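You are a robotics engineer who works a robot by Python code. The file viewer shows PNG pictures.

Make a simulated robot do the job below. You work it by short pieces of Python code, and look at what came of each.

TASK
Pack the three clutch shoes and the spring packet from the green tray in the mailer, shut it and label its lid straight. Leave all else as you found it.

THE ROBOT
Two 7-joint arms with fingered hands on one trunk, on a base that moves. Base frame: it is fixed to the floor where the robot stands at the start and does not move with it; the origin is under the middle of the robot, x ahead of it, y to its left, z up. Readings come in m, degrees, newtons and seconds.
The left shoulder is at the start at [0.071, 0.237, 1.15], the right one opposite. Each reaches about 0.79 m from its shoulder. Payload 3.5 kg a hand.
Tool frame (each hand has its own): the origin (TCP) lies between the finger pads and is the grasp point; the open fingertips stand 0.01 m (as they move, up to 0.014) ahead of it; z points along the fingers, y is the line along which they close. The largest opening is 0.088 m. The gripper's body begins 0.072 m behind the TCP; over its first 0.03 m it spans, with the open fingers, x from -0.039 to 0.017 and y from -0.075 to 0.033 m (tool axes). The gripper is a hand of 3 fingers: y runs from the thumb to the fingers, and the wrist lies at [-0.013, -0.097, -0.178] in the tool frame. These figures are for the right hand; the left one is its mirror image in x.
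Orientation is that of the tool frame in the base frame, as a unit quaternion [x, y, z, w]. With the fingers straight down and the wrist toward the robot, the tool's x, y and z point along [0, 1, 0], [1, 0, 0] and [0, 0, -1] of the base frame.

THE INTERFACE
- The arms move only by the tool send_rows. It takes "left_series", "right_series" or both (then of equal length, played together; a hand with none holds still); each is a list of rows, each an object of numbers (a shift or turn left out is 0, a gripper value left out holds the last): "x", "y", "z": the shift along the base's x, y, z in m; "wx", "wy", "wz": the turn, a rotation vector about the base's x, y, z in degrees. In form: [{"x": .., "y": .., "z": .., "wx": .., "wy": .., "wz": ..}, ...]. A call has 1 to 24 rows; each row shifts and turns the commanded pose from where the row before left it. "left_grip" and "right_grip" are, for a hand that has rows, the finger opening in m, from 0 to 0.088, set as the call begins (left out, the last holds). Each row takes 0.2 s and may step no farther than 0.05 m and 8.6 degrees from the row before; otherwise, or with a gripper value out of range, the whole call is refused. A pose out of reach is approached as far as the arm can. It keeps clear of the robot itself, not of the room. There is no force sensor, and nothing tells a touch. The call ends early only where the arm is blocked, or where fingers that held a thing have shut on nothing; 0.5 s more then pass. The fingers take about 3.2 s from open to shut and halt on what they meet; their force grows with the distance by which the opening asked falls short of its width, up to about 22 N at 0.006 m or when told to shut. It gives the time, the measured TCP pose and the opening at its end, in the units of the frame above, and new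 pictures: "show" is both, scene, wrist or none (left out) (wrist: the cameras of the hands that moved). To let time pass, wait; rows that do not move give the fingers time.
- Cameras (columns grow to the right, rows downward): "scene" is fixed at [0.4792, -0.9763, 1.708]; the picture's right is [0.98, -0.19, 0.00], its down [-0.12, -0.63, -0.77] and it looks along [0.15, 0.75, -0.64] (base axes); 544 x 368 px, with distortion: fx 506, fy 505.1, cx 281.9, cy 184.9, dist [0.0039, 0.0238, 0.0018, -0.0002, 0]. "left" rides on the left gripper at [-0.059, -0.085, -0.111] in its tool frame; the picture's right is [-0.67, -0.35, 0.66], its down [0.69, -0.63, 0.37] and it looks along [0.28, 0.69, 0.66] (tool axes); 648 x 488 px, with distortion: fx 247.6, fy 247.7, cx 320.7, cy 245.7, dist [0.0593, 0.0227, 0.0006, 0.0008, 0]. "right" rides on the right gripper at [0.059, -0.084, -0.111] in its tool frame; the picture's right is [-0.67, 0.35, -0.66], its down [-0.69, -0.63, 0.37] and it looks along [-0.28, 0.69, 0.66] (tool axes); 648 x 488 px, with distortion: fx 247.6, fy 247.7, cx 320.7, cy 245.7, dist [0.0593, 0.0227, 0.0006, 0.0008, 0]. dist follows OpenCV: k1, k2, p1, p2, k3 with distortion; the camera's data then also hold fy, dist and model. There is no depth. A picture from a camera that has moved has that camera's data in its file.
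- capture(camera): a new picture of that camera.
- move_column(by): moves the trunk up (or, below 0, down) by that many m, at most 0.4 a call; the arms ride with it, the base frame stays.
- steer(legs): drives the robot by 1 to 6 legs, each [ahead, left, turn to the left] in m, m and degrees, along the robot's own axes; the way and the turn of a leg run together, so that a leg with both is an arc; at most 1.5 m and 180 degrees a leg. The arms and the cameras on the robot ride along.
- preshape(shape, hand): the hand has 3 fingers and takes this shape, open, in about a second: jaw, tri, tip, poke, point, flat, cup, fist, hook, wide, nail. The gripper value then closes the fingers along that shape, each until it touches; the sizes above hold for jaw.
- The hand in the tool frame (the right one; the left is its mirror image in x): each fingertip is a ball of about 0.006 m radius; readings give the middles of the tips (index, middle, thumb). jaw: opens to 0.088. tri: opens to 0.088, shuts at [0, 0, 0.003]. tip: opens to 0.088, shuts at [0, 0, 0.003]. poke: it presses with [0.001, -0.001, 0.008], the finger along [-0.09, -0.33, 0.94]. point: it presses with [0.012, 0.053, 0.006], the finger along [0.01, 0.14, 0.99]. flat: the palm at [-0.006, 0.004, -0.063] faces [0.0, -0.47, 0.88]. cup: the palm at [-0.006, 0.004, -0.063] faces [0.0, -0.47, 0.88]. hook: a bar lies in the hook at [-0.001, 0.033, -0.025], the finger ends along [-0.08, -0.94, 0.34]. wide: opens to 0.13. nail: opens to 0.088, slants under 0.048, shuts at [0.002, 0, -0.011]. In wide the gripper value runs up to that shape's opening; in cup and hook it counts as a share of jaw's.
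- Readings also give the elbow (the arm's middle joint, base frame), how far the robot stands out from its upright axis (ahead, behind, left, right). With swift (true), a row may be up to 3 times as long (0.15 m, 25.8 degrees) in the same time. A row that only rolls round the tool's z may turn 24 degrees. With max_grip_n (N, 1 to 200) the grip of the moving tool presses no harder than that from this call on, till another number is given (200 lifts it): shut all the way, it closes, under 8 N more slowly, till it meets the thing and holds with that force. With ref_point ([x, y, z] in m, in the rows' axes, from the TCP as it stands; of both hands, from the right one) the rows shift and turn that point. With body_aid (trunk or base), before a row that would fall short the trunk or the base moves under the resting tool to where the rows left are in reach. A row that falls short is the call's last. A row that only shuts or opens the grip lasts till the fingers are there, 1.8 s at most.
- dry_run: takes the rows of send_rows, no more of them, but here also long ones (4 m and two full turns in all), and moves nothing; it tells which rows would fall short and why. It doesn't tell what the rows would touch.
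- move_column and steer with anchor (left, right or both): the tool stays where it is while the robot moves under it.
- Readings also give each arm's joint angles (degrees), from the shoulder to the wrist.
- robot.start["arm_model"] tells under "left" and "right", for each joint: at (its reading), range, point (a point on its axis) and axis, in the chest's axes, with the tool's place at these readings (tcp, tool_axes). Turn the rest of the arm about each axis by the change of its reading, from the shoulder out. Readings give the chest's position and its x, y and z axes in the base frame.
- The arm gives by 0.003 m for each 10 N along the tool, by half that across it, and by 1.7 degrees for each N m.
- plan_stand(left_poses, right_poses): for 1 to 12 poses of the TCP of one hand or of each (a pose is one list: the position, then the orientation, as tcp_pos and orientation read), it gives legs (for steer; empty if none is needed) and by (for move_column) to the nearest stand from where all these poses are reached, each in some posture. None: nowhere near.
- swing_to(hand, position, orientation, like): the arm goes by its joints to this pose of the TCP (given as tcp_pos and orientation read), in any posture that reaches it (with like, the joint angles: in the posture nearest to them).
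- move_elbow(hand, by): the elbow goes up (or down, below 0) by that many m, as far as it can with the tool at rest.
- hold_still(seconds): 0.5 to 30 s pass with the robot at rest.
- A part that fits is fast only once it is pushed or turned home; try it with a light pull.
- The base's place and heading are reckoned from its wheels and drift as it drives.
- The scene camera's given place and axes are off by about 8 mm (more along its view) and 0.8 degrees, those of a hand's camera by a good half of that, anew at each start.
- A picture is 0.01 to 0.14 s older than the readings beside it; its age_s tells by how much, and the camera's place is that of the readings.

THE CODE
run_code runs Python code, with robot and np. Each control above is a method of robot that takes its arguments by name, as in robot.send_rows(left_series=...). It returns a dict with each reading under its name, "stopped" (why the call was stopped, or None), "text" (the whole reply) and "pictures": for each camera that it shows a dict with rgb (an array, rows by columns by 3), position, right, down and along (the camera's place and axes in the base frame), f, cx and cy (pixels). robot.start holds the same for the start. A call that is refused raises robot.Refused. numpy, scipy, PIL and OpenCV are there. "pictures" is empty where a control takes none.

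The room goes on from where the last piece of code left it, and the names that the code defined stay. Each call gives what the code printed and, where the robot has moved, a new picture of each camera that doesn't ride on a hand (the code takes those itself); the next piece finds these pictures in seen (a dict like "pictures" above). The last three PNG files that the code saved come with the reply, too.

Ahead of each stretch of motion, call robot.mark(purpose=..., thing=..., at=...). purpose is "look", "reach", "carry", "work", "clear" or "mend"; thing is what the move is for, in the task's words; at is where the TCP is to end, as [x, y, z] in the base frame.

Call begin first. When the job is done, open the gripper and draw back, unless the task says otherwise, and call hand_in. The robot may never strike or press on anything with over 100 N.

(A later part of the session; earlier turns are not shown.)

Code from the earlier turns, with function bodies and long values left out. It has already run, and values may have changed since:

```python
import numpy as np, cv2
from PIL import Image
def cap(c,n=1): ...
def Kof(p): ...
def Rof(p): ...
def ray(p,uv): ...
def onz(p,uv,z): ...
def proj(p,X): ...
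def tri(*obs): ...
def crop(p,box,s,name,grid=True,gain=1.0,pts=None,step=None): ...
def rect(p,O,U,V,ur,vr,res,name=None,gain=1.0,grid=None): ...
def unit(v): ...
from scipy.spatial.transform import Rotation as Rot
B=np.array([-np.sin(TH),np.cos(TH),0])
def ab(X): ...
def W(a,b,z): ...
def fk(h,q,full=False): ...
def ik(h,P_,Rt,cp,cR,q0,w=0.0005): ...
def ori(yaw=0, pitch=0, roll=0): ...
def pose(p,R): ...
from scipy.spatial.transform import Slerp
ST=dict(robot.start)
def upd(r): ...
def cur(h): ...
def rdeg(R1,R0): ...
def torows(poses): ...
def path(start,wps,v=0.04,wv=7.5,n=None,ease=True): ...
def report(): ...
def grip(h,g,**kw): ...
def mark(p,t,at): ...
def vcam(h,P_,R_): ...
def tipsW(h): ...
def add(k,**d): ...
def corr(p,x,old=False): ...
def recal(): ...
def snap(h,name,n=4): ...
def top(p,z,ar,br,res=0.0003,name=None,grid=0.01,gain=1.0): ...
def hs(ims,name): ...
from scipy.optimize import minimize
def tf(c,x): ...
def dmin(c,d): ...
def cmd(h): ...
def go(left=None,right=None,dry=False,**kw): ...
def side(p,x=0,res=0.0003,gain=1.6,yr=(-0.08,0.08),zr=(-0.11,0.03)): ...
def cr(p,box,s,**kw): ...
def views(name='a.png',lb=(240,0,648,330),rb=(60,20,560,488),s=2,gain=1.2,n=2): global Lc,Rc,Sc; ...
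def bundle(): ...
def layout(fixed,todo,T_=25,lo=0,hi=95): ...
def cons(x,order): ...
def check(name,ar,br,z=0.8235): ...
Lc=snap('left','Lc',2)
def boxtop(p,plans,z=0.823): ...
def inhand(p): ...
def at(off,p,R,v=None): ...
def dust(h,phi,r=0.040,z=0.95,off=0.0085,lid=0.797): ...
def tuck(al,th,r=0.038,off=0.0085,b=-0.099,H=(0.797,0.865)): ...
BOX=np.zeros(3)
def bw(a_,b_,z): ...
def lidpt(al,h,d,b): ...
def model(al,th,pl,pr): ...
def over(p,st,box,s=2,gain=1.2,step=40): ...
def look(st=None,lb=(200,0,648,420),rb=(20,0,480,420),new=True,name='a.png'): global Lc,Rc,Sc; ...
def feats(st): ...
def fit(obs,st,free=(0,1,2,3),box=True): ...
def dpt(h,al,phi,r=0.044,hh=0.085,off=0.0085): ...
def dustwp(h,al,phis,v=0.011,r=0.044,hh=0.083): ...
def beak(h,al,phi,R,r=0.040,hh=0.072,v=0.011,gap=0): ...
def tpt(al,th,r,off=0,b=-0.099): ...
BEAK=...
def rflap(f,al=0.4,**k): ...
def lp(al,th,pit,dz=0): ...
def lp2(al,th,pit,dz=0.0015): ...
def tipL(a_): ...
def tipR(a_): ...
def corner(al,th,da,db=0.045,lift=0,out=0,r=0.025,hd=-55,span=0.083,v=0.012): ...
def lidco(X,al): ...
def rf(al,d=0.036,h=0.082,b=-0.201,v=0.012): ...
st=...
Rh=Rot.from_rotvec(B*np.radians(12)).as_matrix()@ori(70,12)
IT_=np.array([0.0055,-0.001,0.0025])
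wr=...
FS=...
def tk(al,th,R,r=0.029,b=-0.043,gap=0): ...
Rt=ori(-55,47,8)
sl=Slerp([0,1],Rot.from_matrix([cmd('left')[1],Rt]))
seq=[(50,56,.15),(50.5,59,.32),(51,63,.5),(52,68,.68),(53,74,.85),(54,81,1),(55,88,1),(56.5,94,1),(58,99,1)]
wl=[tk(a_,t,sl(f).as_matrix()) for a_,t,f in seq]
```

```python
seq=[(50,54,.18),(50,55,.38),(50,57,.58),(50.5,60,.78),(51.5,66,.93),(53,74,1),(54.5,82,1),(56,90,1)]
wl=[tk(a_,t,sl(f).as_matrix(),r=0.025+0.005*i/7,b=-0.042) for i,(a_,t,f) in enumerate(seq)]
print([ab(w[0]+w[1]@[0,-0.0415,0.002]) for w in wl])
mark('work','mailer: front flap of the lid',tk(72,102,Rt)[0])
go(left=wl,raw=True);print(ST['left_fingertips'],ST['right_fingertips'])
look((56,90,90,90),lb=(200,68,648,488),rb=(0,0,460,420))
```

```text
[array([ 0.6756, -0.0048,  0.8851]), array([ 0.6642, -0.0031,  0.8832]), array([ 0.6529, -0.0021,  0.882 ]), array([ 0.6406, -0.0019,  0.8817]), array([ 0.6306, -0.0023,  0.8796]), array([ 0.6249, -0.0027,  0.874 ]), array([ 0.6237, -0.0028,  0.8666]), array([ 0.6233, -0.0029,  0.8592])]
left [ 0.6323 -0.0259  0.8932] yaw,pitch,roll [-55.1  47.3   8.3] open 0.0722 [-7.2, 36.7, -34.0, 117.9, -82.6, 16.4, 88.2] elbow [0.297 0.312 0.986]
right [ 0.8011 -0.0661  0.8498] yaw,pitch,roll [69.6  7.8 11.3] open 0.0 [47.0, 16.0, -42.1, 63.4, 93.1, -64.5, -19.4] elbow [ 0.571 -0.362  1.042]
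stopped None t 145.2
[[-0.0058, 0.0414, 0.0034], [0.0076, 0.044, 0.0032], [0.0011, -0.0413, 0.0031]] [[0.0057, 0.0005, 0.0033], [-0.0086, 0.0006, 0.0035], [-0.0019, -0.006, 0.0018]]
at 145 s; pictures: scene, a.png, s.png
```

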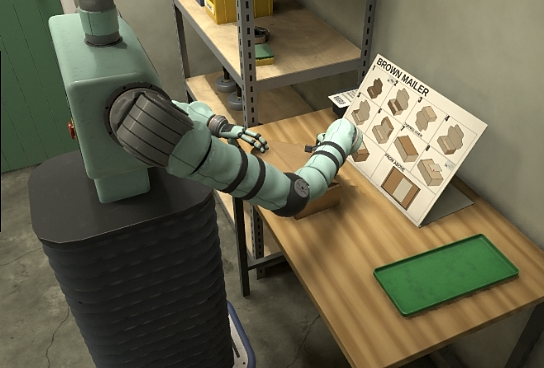

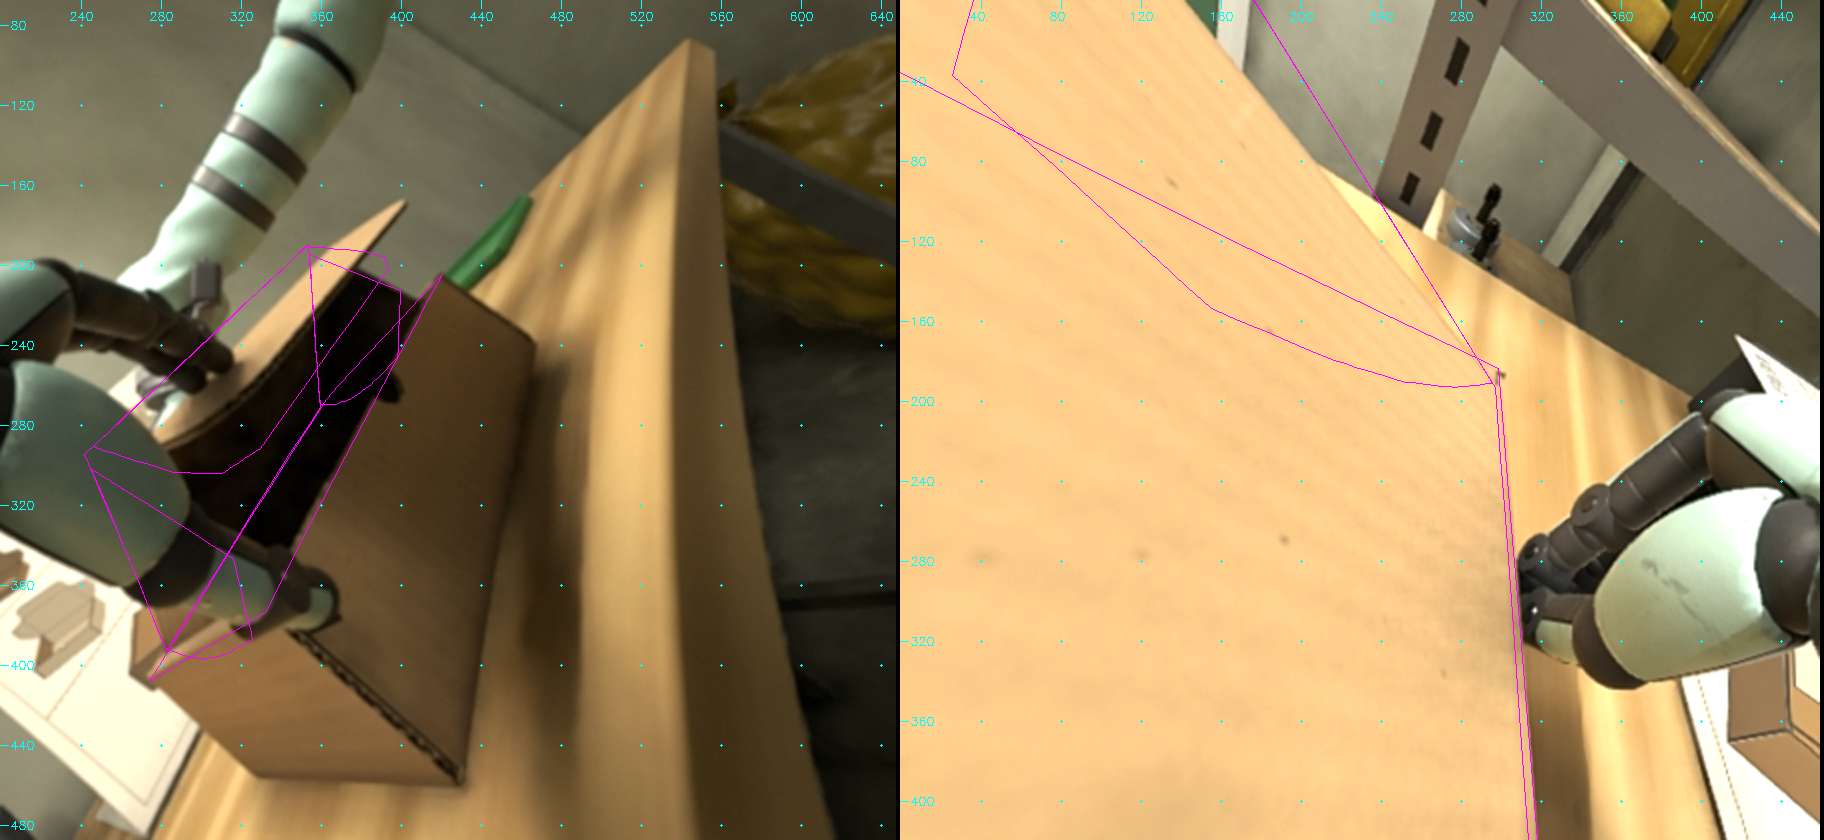

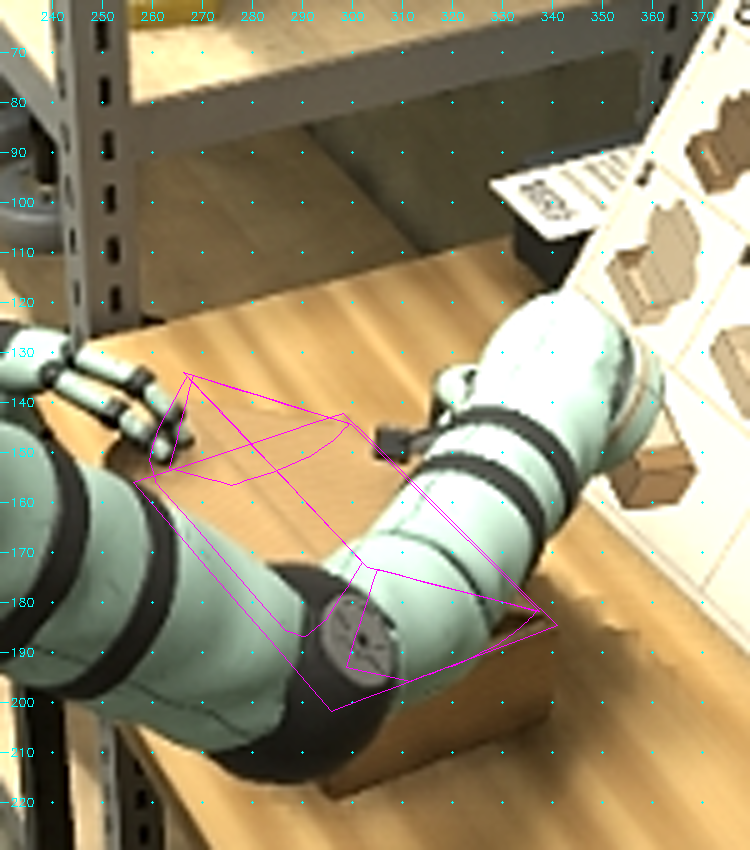

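```python
def tuckco(X,al,th):
    o=tpt(al,th,0,0,0);return np.array([(X-o)@(tpt(al,th,1,0,0)-o),(X-o)@(tpt(al,th,0,1,0)-o),(X-o)@(tpt(al,th,0,0,1)-o)])
def edgefit(obs,s0):
    # obs: (picture, polygon index, pixel on its outline)
    def f(x):
        m=model(x[0],x[1],90,90);r=[]
        for p,i,seg,uv in obs:
            poly=np.array(m[i])[seg];X=np.concatenate([np.linspace(a_,b_,200) for a_,b_ in zip(poly[:-1],poly[1:])])
            X=X[((X-p['position'])@p['along'])>0.4*np.linalg.norm(X-p['position'],axis=1)]
            r.append(np.linalg.norm(proj(p,X)-uv,axis=1).min())
        return r
    s=minimize(lambda x:np.sum(np.square(f(x))),s0,method='Nelder-Mead');print(s.x,np.round(f(s.x),1));return s.x
x=edgefit([(Rc,1,[0,1],(140,0)),(Rc,1,[0,1],(207,80)),(Lc,2,[1,2,3,4,5,6],(402,168)),(Lc,2,[1,2,3,4,5,6],(350,229)),(Lc,2,[0,1,2,3],(300,278))],(66,48))
print([tuckco(t,*x) for t in tipsW('left')])
hs([over(Lc,(x[0],x[1],90,90),(220,140,480,470),3,1.5,20),over(Sc,(x[0],x[1],90,90),(235,115,305,175),10,1.2,10)],'a.png')
```

```text
[62.7729 46.9246] [1.4 2.2 4.  0.1 0.2]
[array([ 0.028 ,  0.006 , -0.0443]), array([ 0.0153,  0.0056, -0.0392]), array([ 0.0618, -0.0446,  0.0122])]
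at 145 s; pictures: a.png
```

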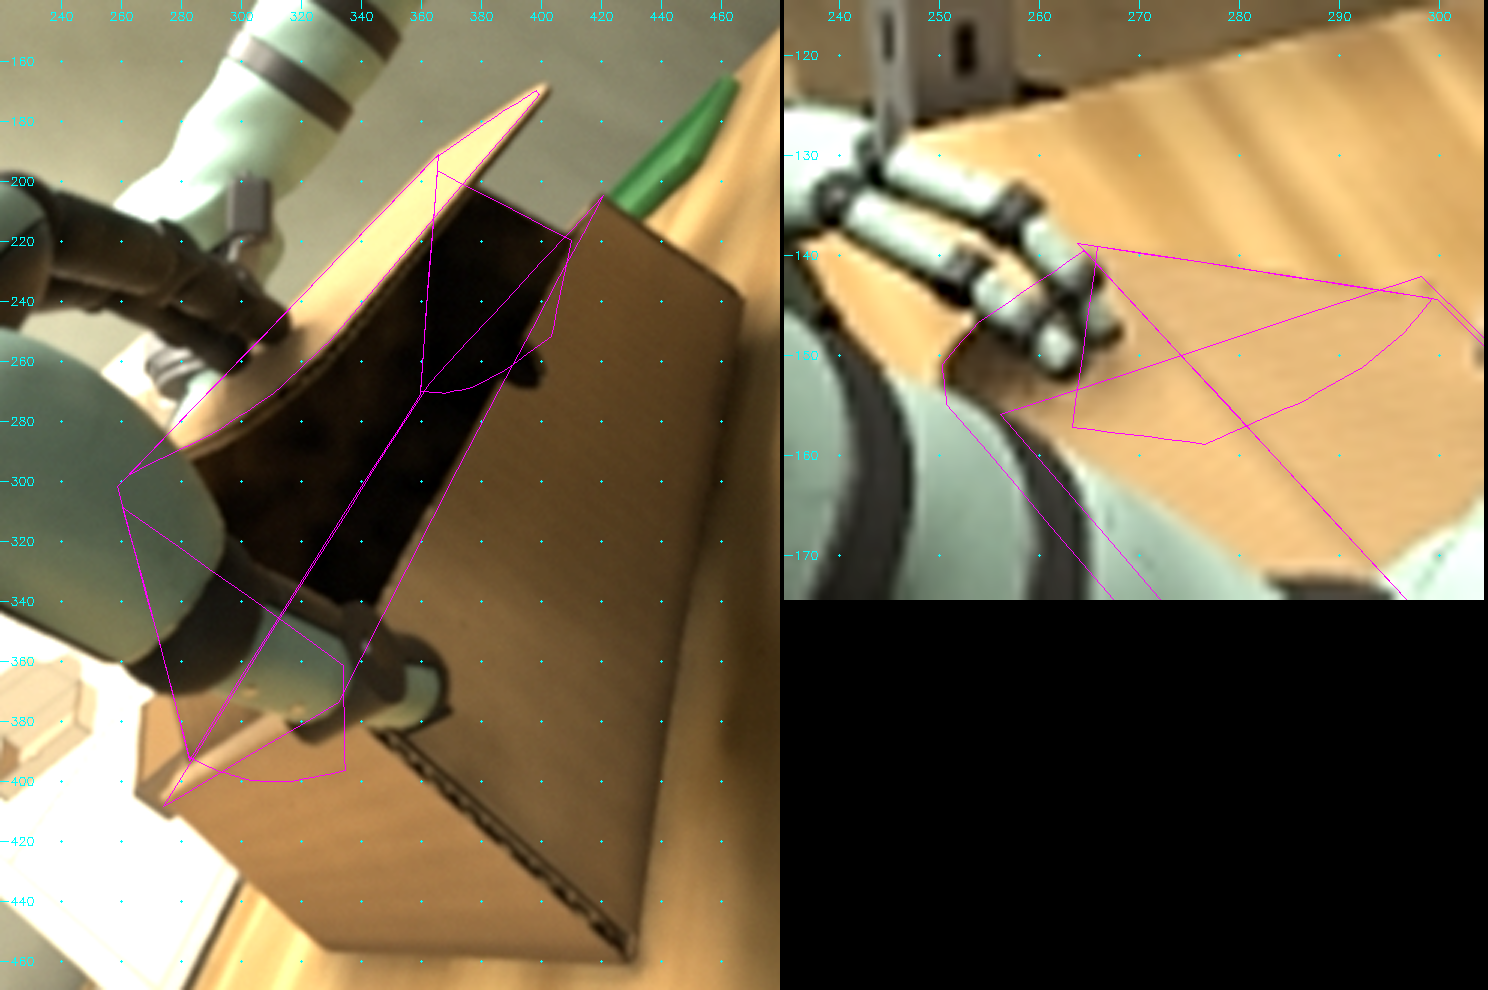

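```python
MT=np.array([0.0085,0.0425,0.003])
def tm(al,th,r,off=0.0062,b=-0.042,R=None): return at(MT,tpt(al,th,r,off,b),Rt if R is None else R)
print(ab(cmd('left')[0]),ab(tm(62.8,46.9,0.0153,b=-0.039)[0]),ab(tm(56,44,0.032)[0]))
go(left=[tm(60.5,44,0.018,b=-0.04),tm(58,43,0.025,b=-0.041),tm(56,44,0.032)],raw=True);print(ST['left_fingertips'])
look((56,44,90,90),lb=(200,68,648,488),rb=(0,0,460,420))
```

```text
[ 0.6348 -0.027   0.8913] [ 0.6316 -0.0273  0.8947] [ 0.6236 -0.0309  0.9077]
left [ 0.6233 -0.0309  0.91  ] yaw,pitch,roll [-54.7  47.    8.2] open 0.0713 [-5.8, 40.9, -37.9, 122.4, -93.2, 10.2, 104.1] elbow [0.306 0.33  0.997]
right [ 0.8014 -0.0659  0.8499] yaw,pitch,roll [69.6  7.8 11.3] open 0.0 [47.0, 16.0, -42.2, 63.7, 93.0, -64.5, -19.2] elbow [ 0.571 -0.362  1.042]
stopped None t 146.9
[[-0.0048, 0.0422, 0.003], [0.0089, 0.0407, 0.0029], [0.0011, -0.0413, 0.0031]]
at 147 s; pictures: scene, a.png, s.png
```

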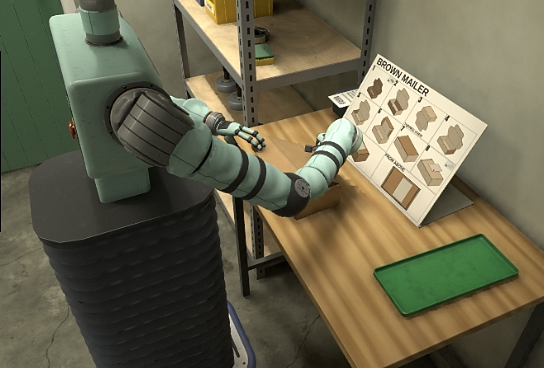

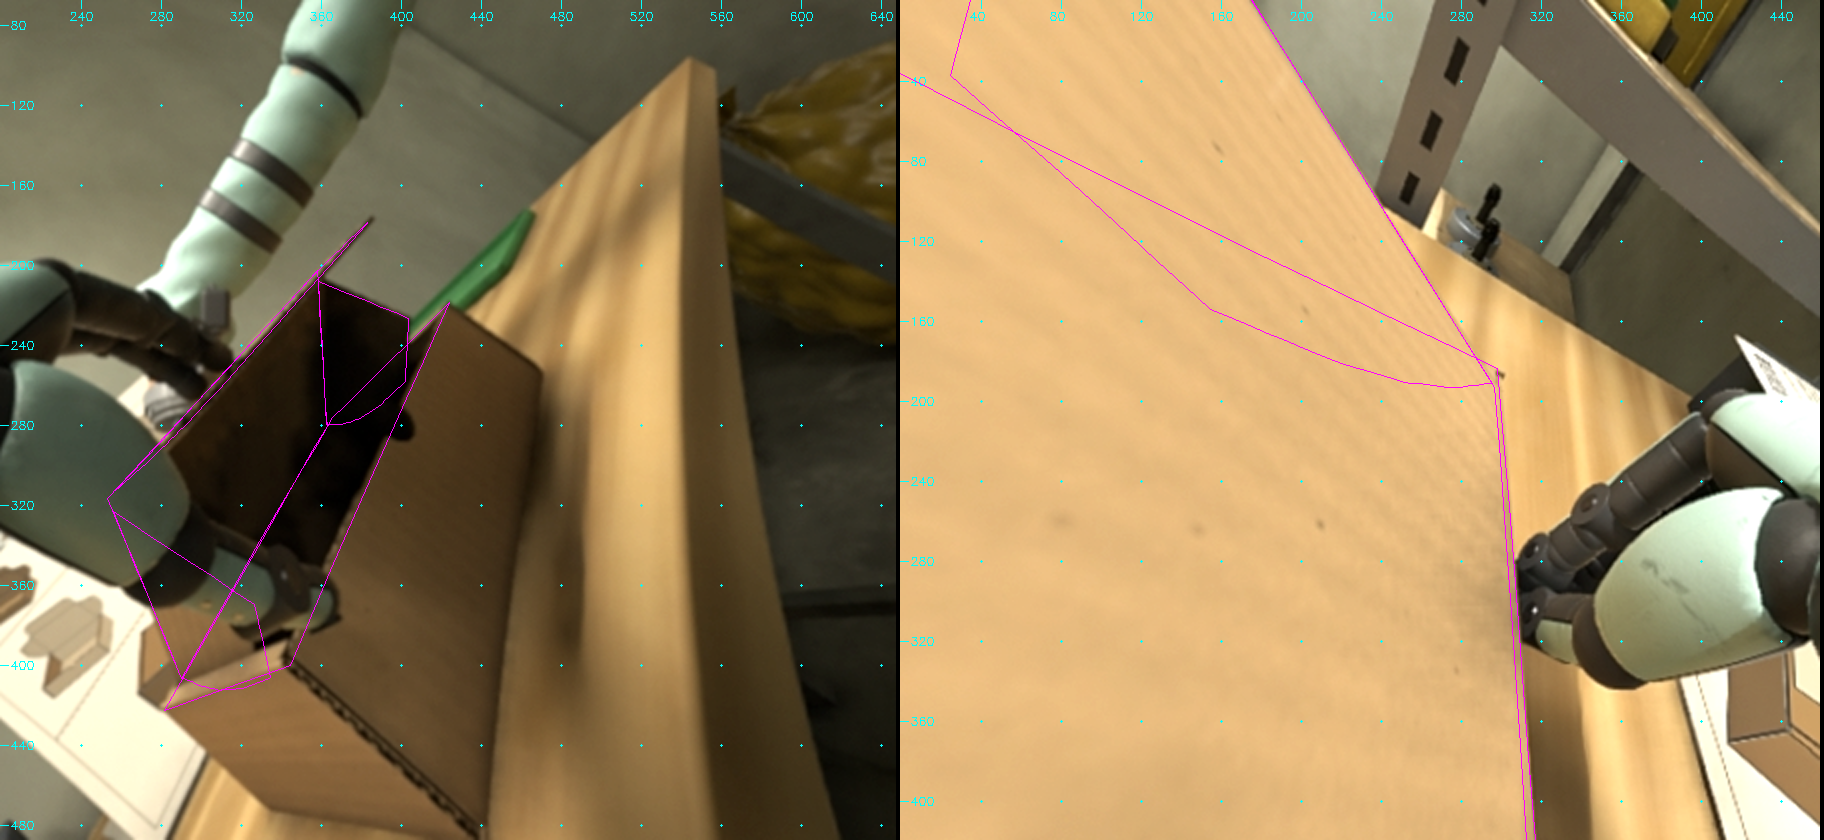

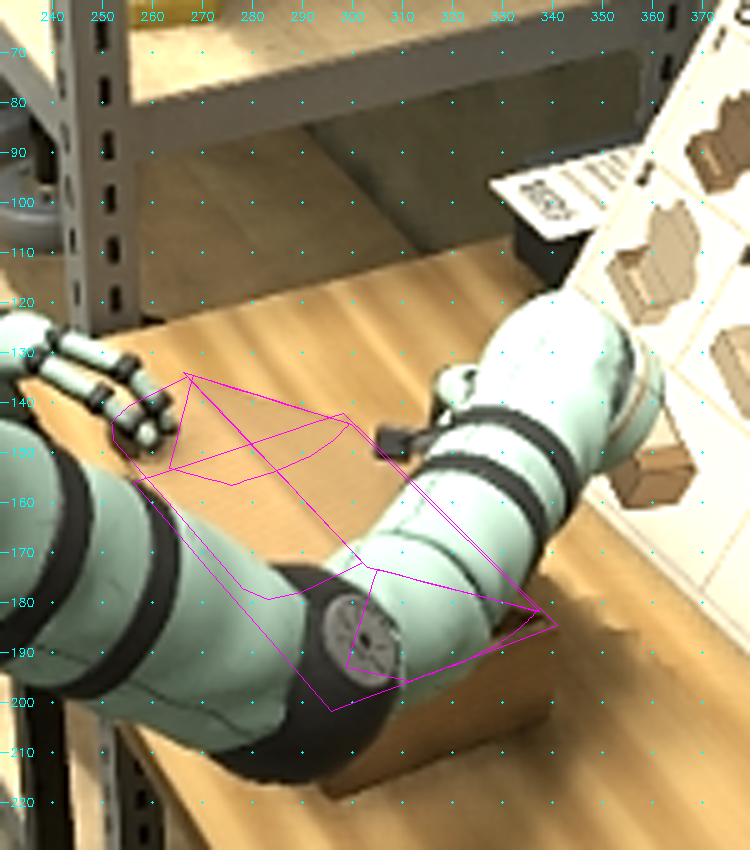

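```python
rr=lambda al,th:0.032+0.006*np.radians(al+th-100)
go(left=[tm(55.5,t,rr(55.5,t)) for t in (52,60,68,76,84)],raw=True);print(ST['left_fingertips'],ST['right_fingertips'])
look((56,82,90,90),lb=(200,68,648,488),rb=(0,0,460,420))
```

```text
left [ 0.6284 -0.0308  0.8852] yaw,pitch,roll [-54.9  47.2   8.3] open 0.0713 [-8.2, 34.7, -34.0, 116.5, -81.3, 17.5, 84.1] elbow [0.292 0.303 0.983]
right [ 0.8011 -0.066   0.8501] yaw,pitch,roll [69.6  7.8 11.3] open 0.0 [47.0, 16.0, -42.1, 63.5, 93.1, -64.5, -19.3] elbow [ 0.574 -0.366  1.042]
stopped None t 148.4
[[-0.0051, 0.041, 0.0029], [0.0087, 0.0423, 0.0028], [0.0011, -0.0413, 0.0031]] [[0.0051, -0.0006, 0.0038], [-0.0086, 0.0006, 0.0035], [-0.0019, -0.006, 0.0018]]
at 148 s; pictures: scene, a.png, s.png
```

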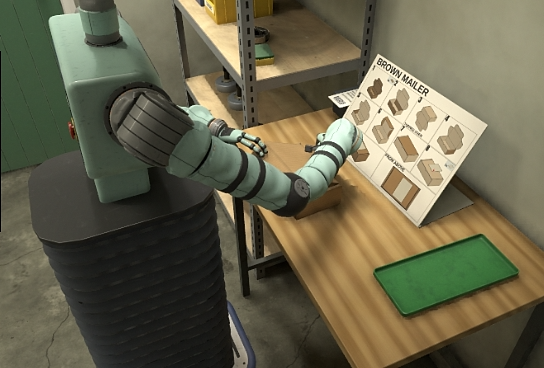

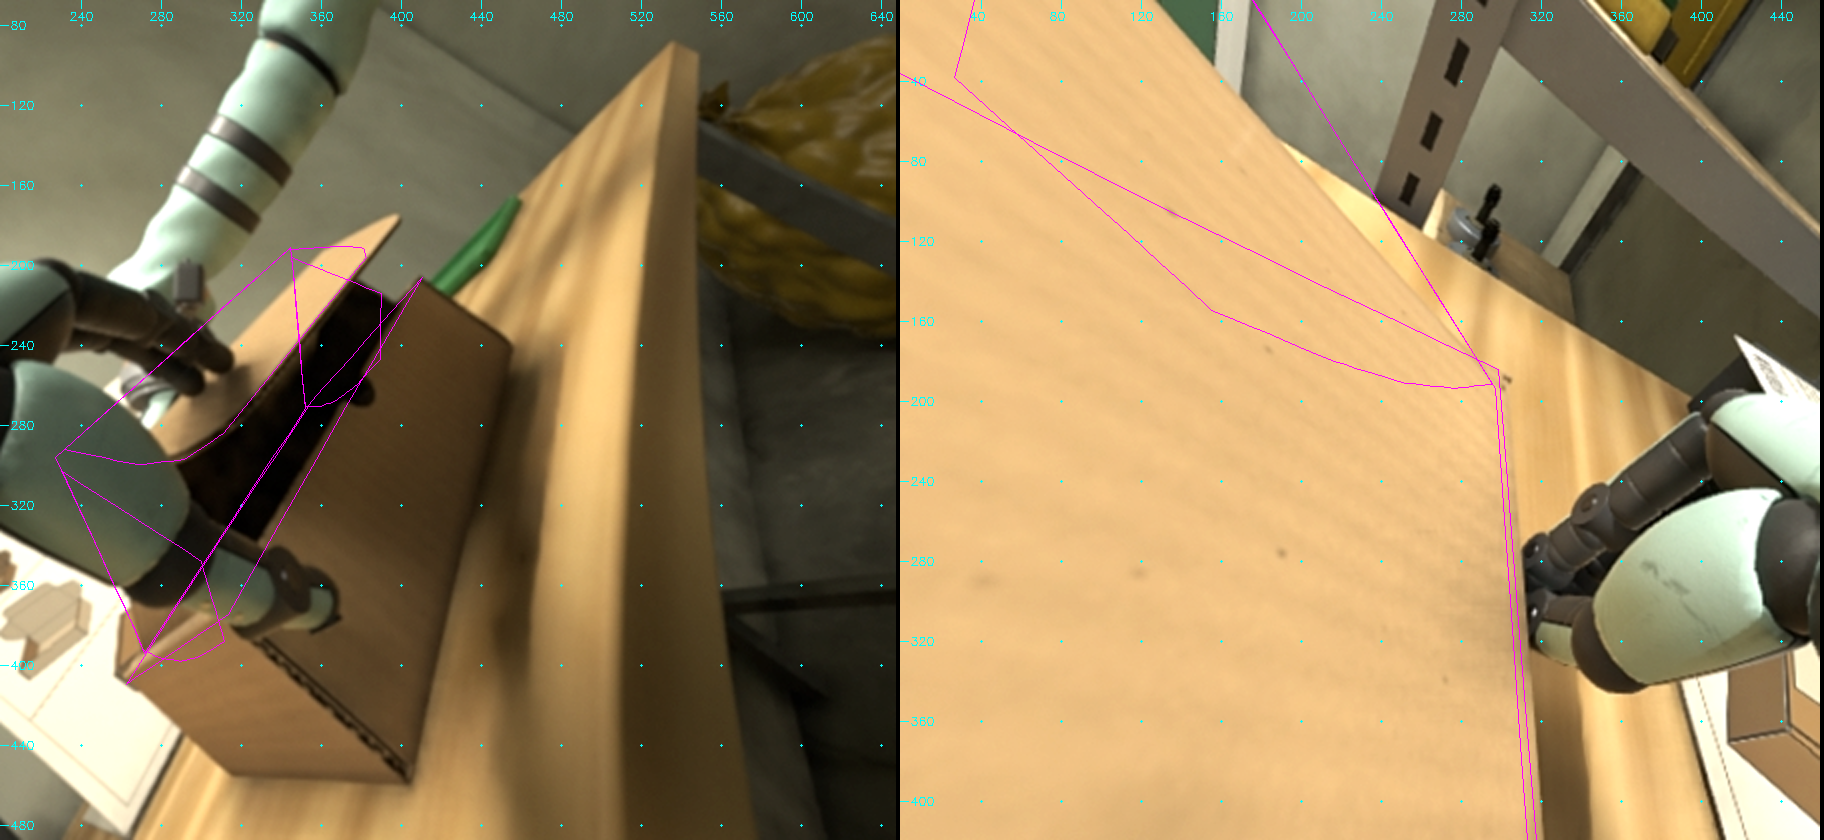

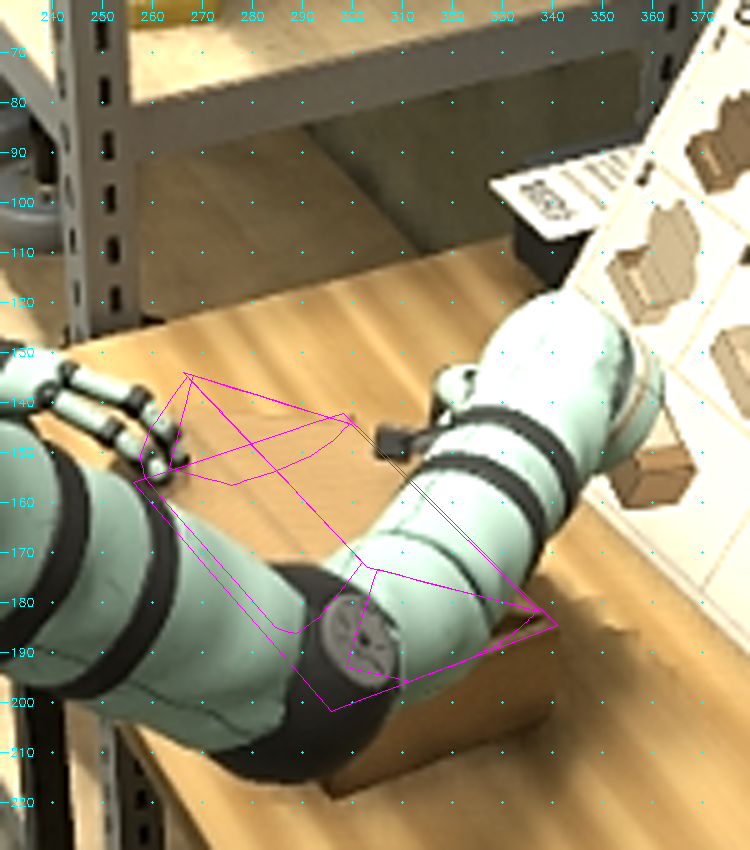

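```python
fit([(Rc,'BL',(305,188)),(Lc,'FR',(410,206)),(Lc,'FRb',(456,241)),(Lc,'FLb',(405,459)),(Lc,'BLb',(315,456)),(Sc,'FRb',(296,219.5))],st,free=())
x=edgefit([(Rc,1,[0,1],(129,0)),(Rc,1,[0,1],(192,70)),(Lc,2,[1,2,3,4,5,6],(399,175)),(Lc,2,[1,2,3,4,5,6],(350,236)),(Lc,2,[0,1,2,3],(295,292))],(66,54))
print([tuckco(t,*x) for t in tipsW('left')],ab(cmd('left')[0]))
hs([over(Lc,(x[0],x[1],90,90),(220,140,480,470),3,1.5,20),over(Sc,(x[0],x[1],90,90),(235,115,305,175),10,1.2,10)],'a.png')
```

```text
box shift [-0.0041 -0.0073] turn 4.1 lid,tuck,L,R [50.5 54.  95.1 94.8] res [1.6 1.6 1.  1.5 1.3 0.7]
[65.4212 49.8631] [1.7 2.2 6.3 0.4 1. ]
[array([ 0.0339,  0.009 , -0.047 ]), array([ 0.0217,  0.0066, -0.0407]), array([ 0.0735, -0.0376,  0.0084])] [ 0.6288 -0.0306  0.8848]
at 148 s; pictures: scene, a.png
```

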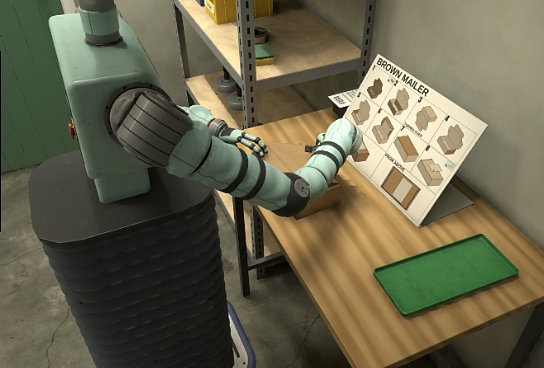

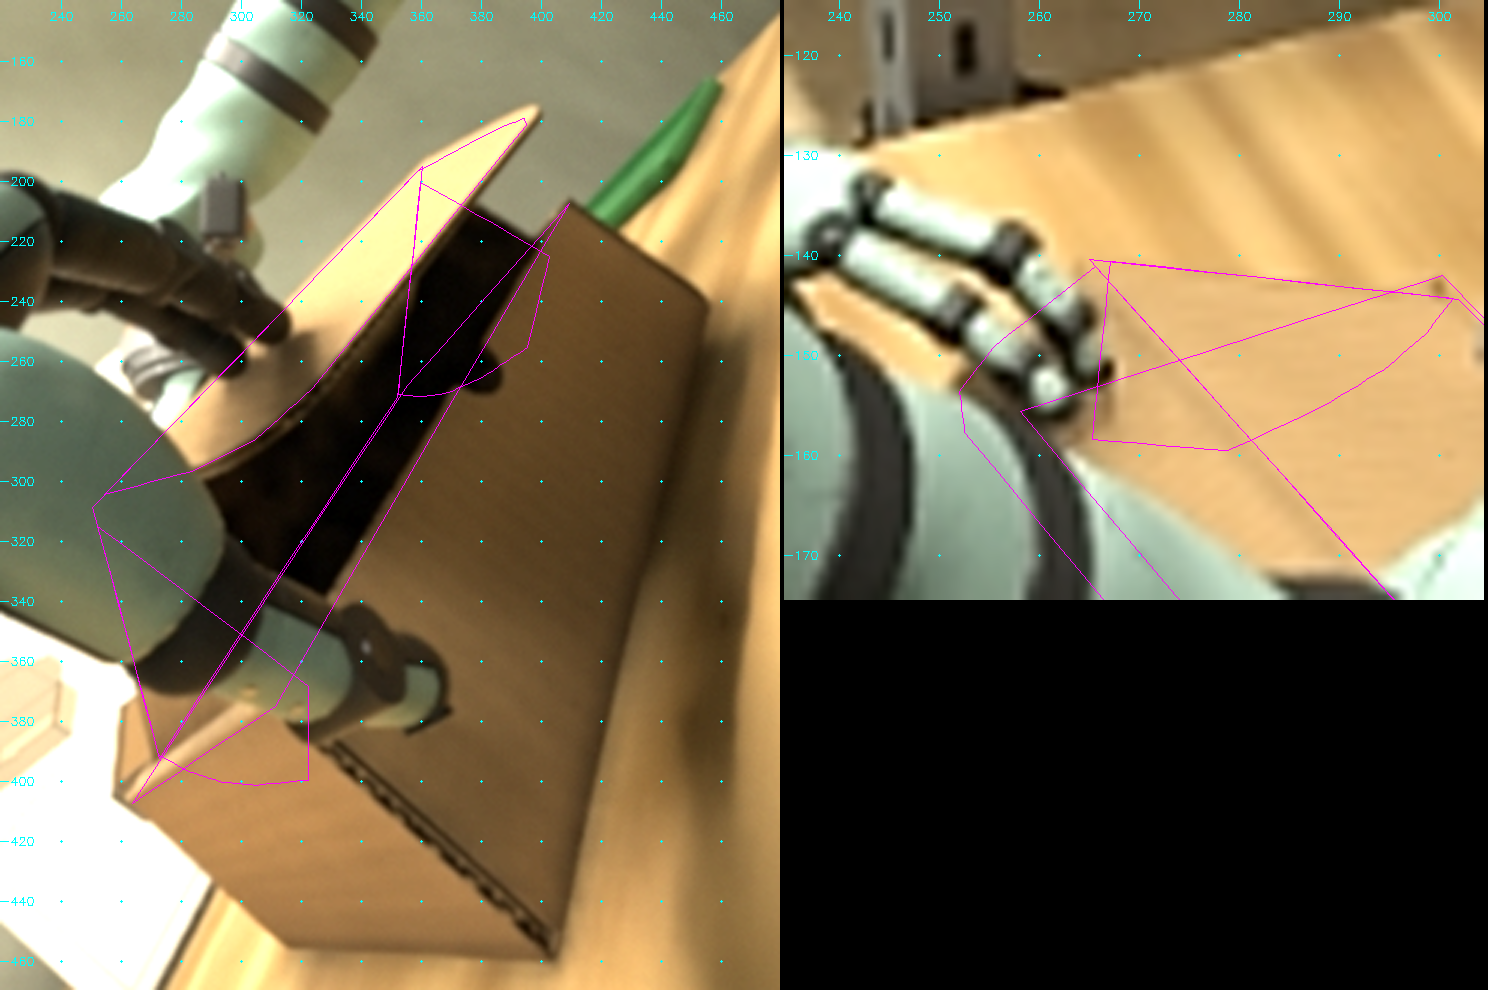

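```python
import inspect
report()
```

```text
left [ 0.6284 -0.0308  0.8852] yaw,pitch,roll [-54.9  47.2   8.3] open 0.0713 [-8.2, 34.7, -34.0, 116.5, -81.3, 17.5, 84.1] elbow [0.292 0.303 0.983]
right [ 0.8011 -0.066   0.8501] yaw,pitch,roll [69.6  7.8 11.3] open 0.0 [47.0, 16.0, -42.1, 63.5, 93.1, -64.5, -19.3] elbow [ 0.574 -0.366  1.042]
stopped None t 148.4
at 148 s; pictures: none, as the robot has not moved
```

```python
Lc=snap('left','Lc',4);Rc=snap('right','Rc',4);Sc=snap('scene','Sc',4)
Image.fromarray(Lc['rgb'].astype(np.uint8)).resize((1296,976),Image.LANCZOS).save('l.png')
Image.fromarray(Rc['rgb'].astype(np.uint8)).resize((1296,976),Image.LANCZOS).save('r.png')
Image.fromarray(Sc['rgb'].astype(np.uint8)).resize((1632,1104),Image.LANCZOS).save('s.png')
print(MT,BEAK,ST['left_fingertips'],ST['right_fingertips'])
print([ab(x) for x in tipsW('left')],[ab(x) for x in tipsW('right')])
```

```text
[0.0085 0.0425 0.003 ] [[ 0.005   0.001   0.0025  0.006 ]
 [ 0.006   0.014  -0.002   0.007 ]
 [ 0.007   0.026  -0.019   0.008 ]
 [-0.009   0.001   0.0025  0.006 ]
 [-0.01    0.015  -0.002   0.007 ]
 [-0.012   0.03   -0.019   0.008 ]
 [ 0.     -0.007   0.0015  0.006 ]
 [ 0.     -0.016  -0.009   0.008 ]] [[-0.0051, 0.041, 0.0029], [0.0087, 0.0423, 0.0028], [0.0011, -0.0413, 0.0031]] [[0.0051, -0.0006, 0.0038], [-0.0086, 0.0006, 0.0035], [-0.0019, -0.006, 0.0018]]
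[array([ 0.6382, -0.0606,  0.9123]), array([ 0.6497, -0.0535,  0.9153]), array([ 0.6183, -0.0065,  0.8533])] [array([ 0.7957, -0.0641,  0.8473]), array([ 0.8087, -0.0677,  0.8451]), array([ 0.8004, -0.0718,  0.8472])]
at 148 s; pictures: l.png, r.png, s.png
```

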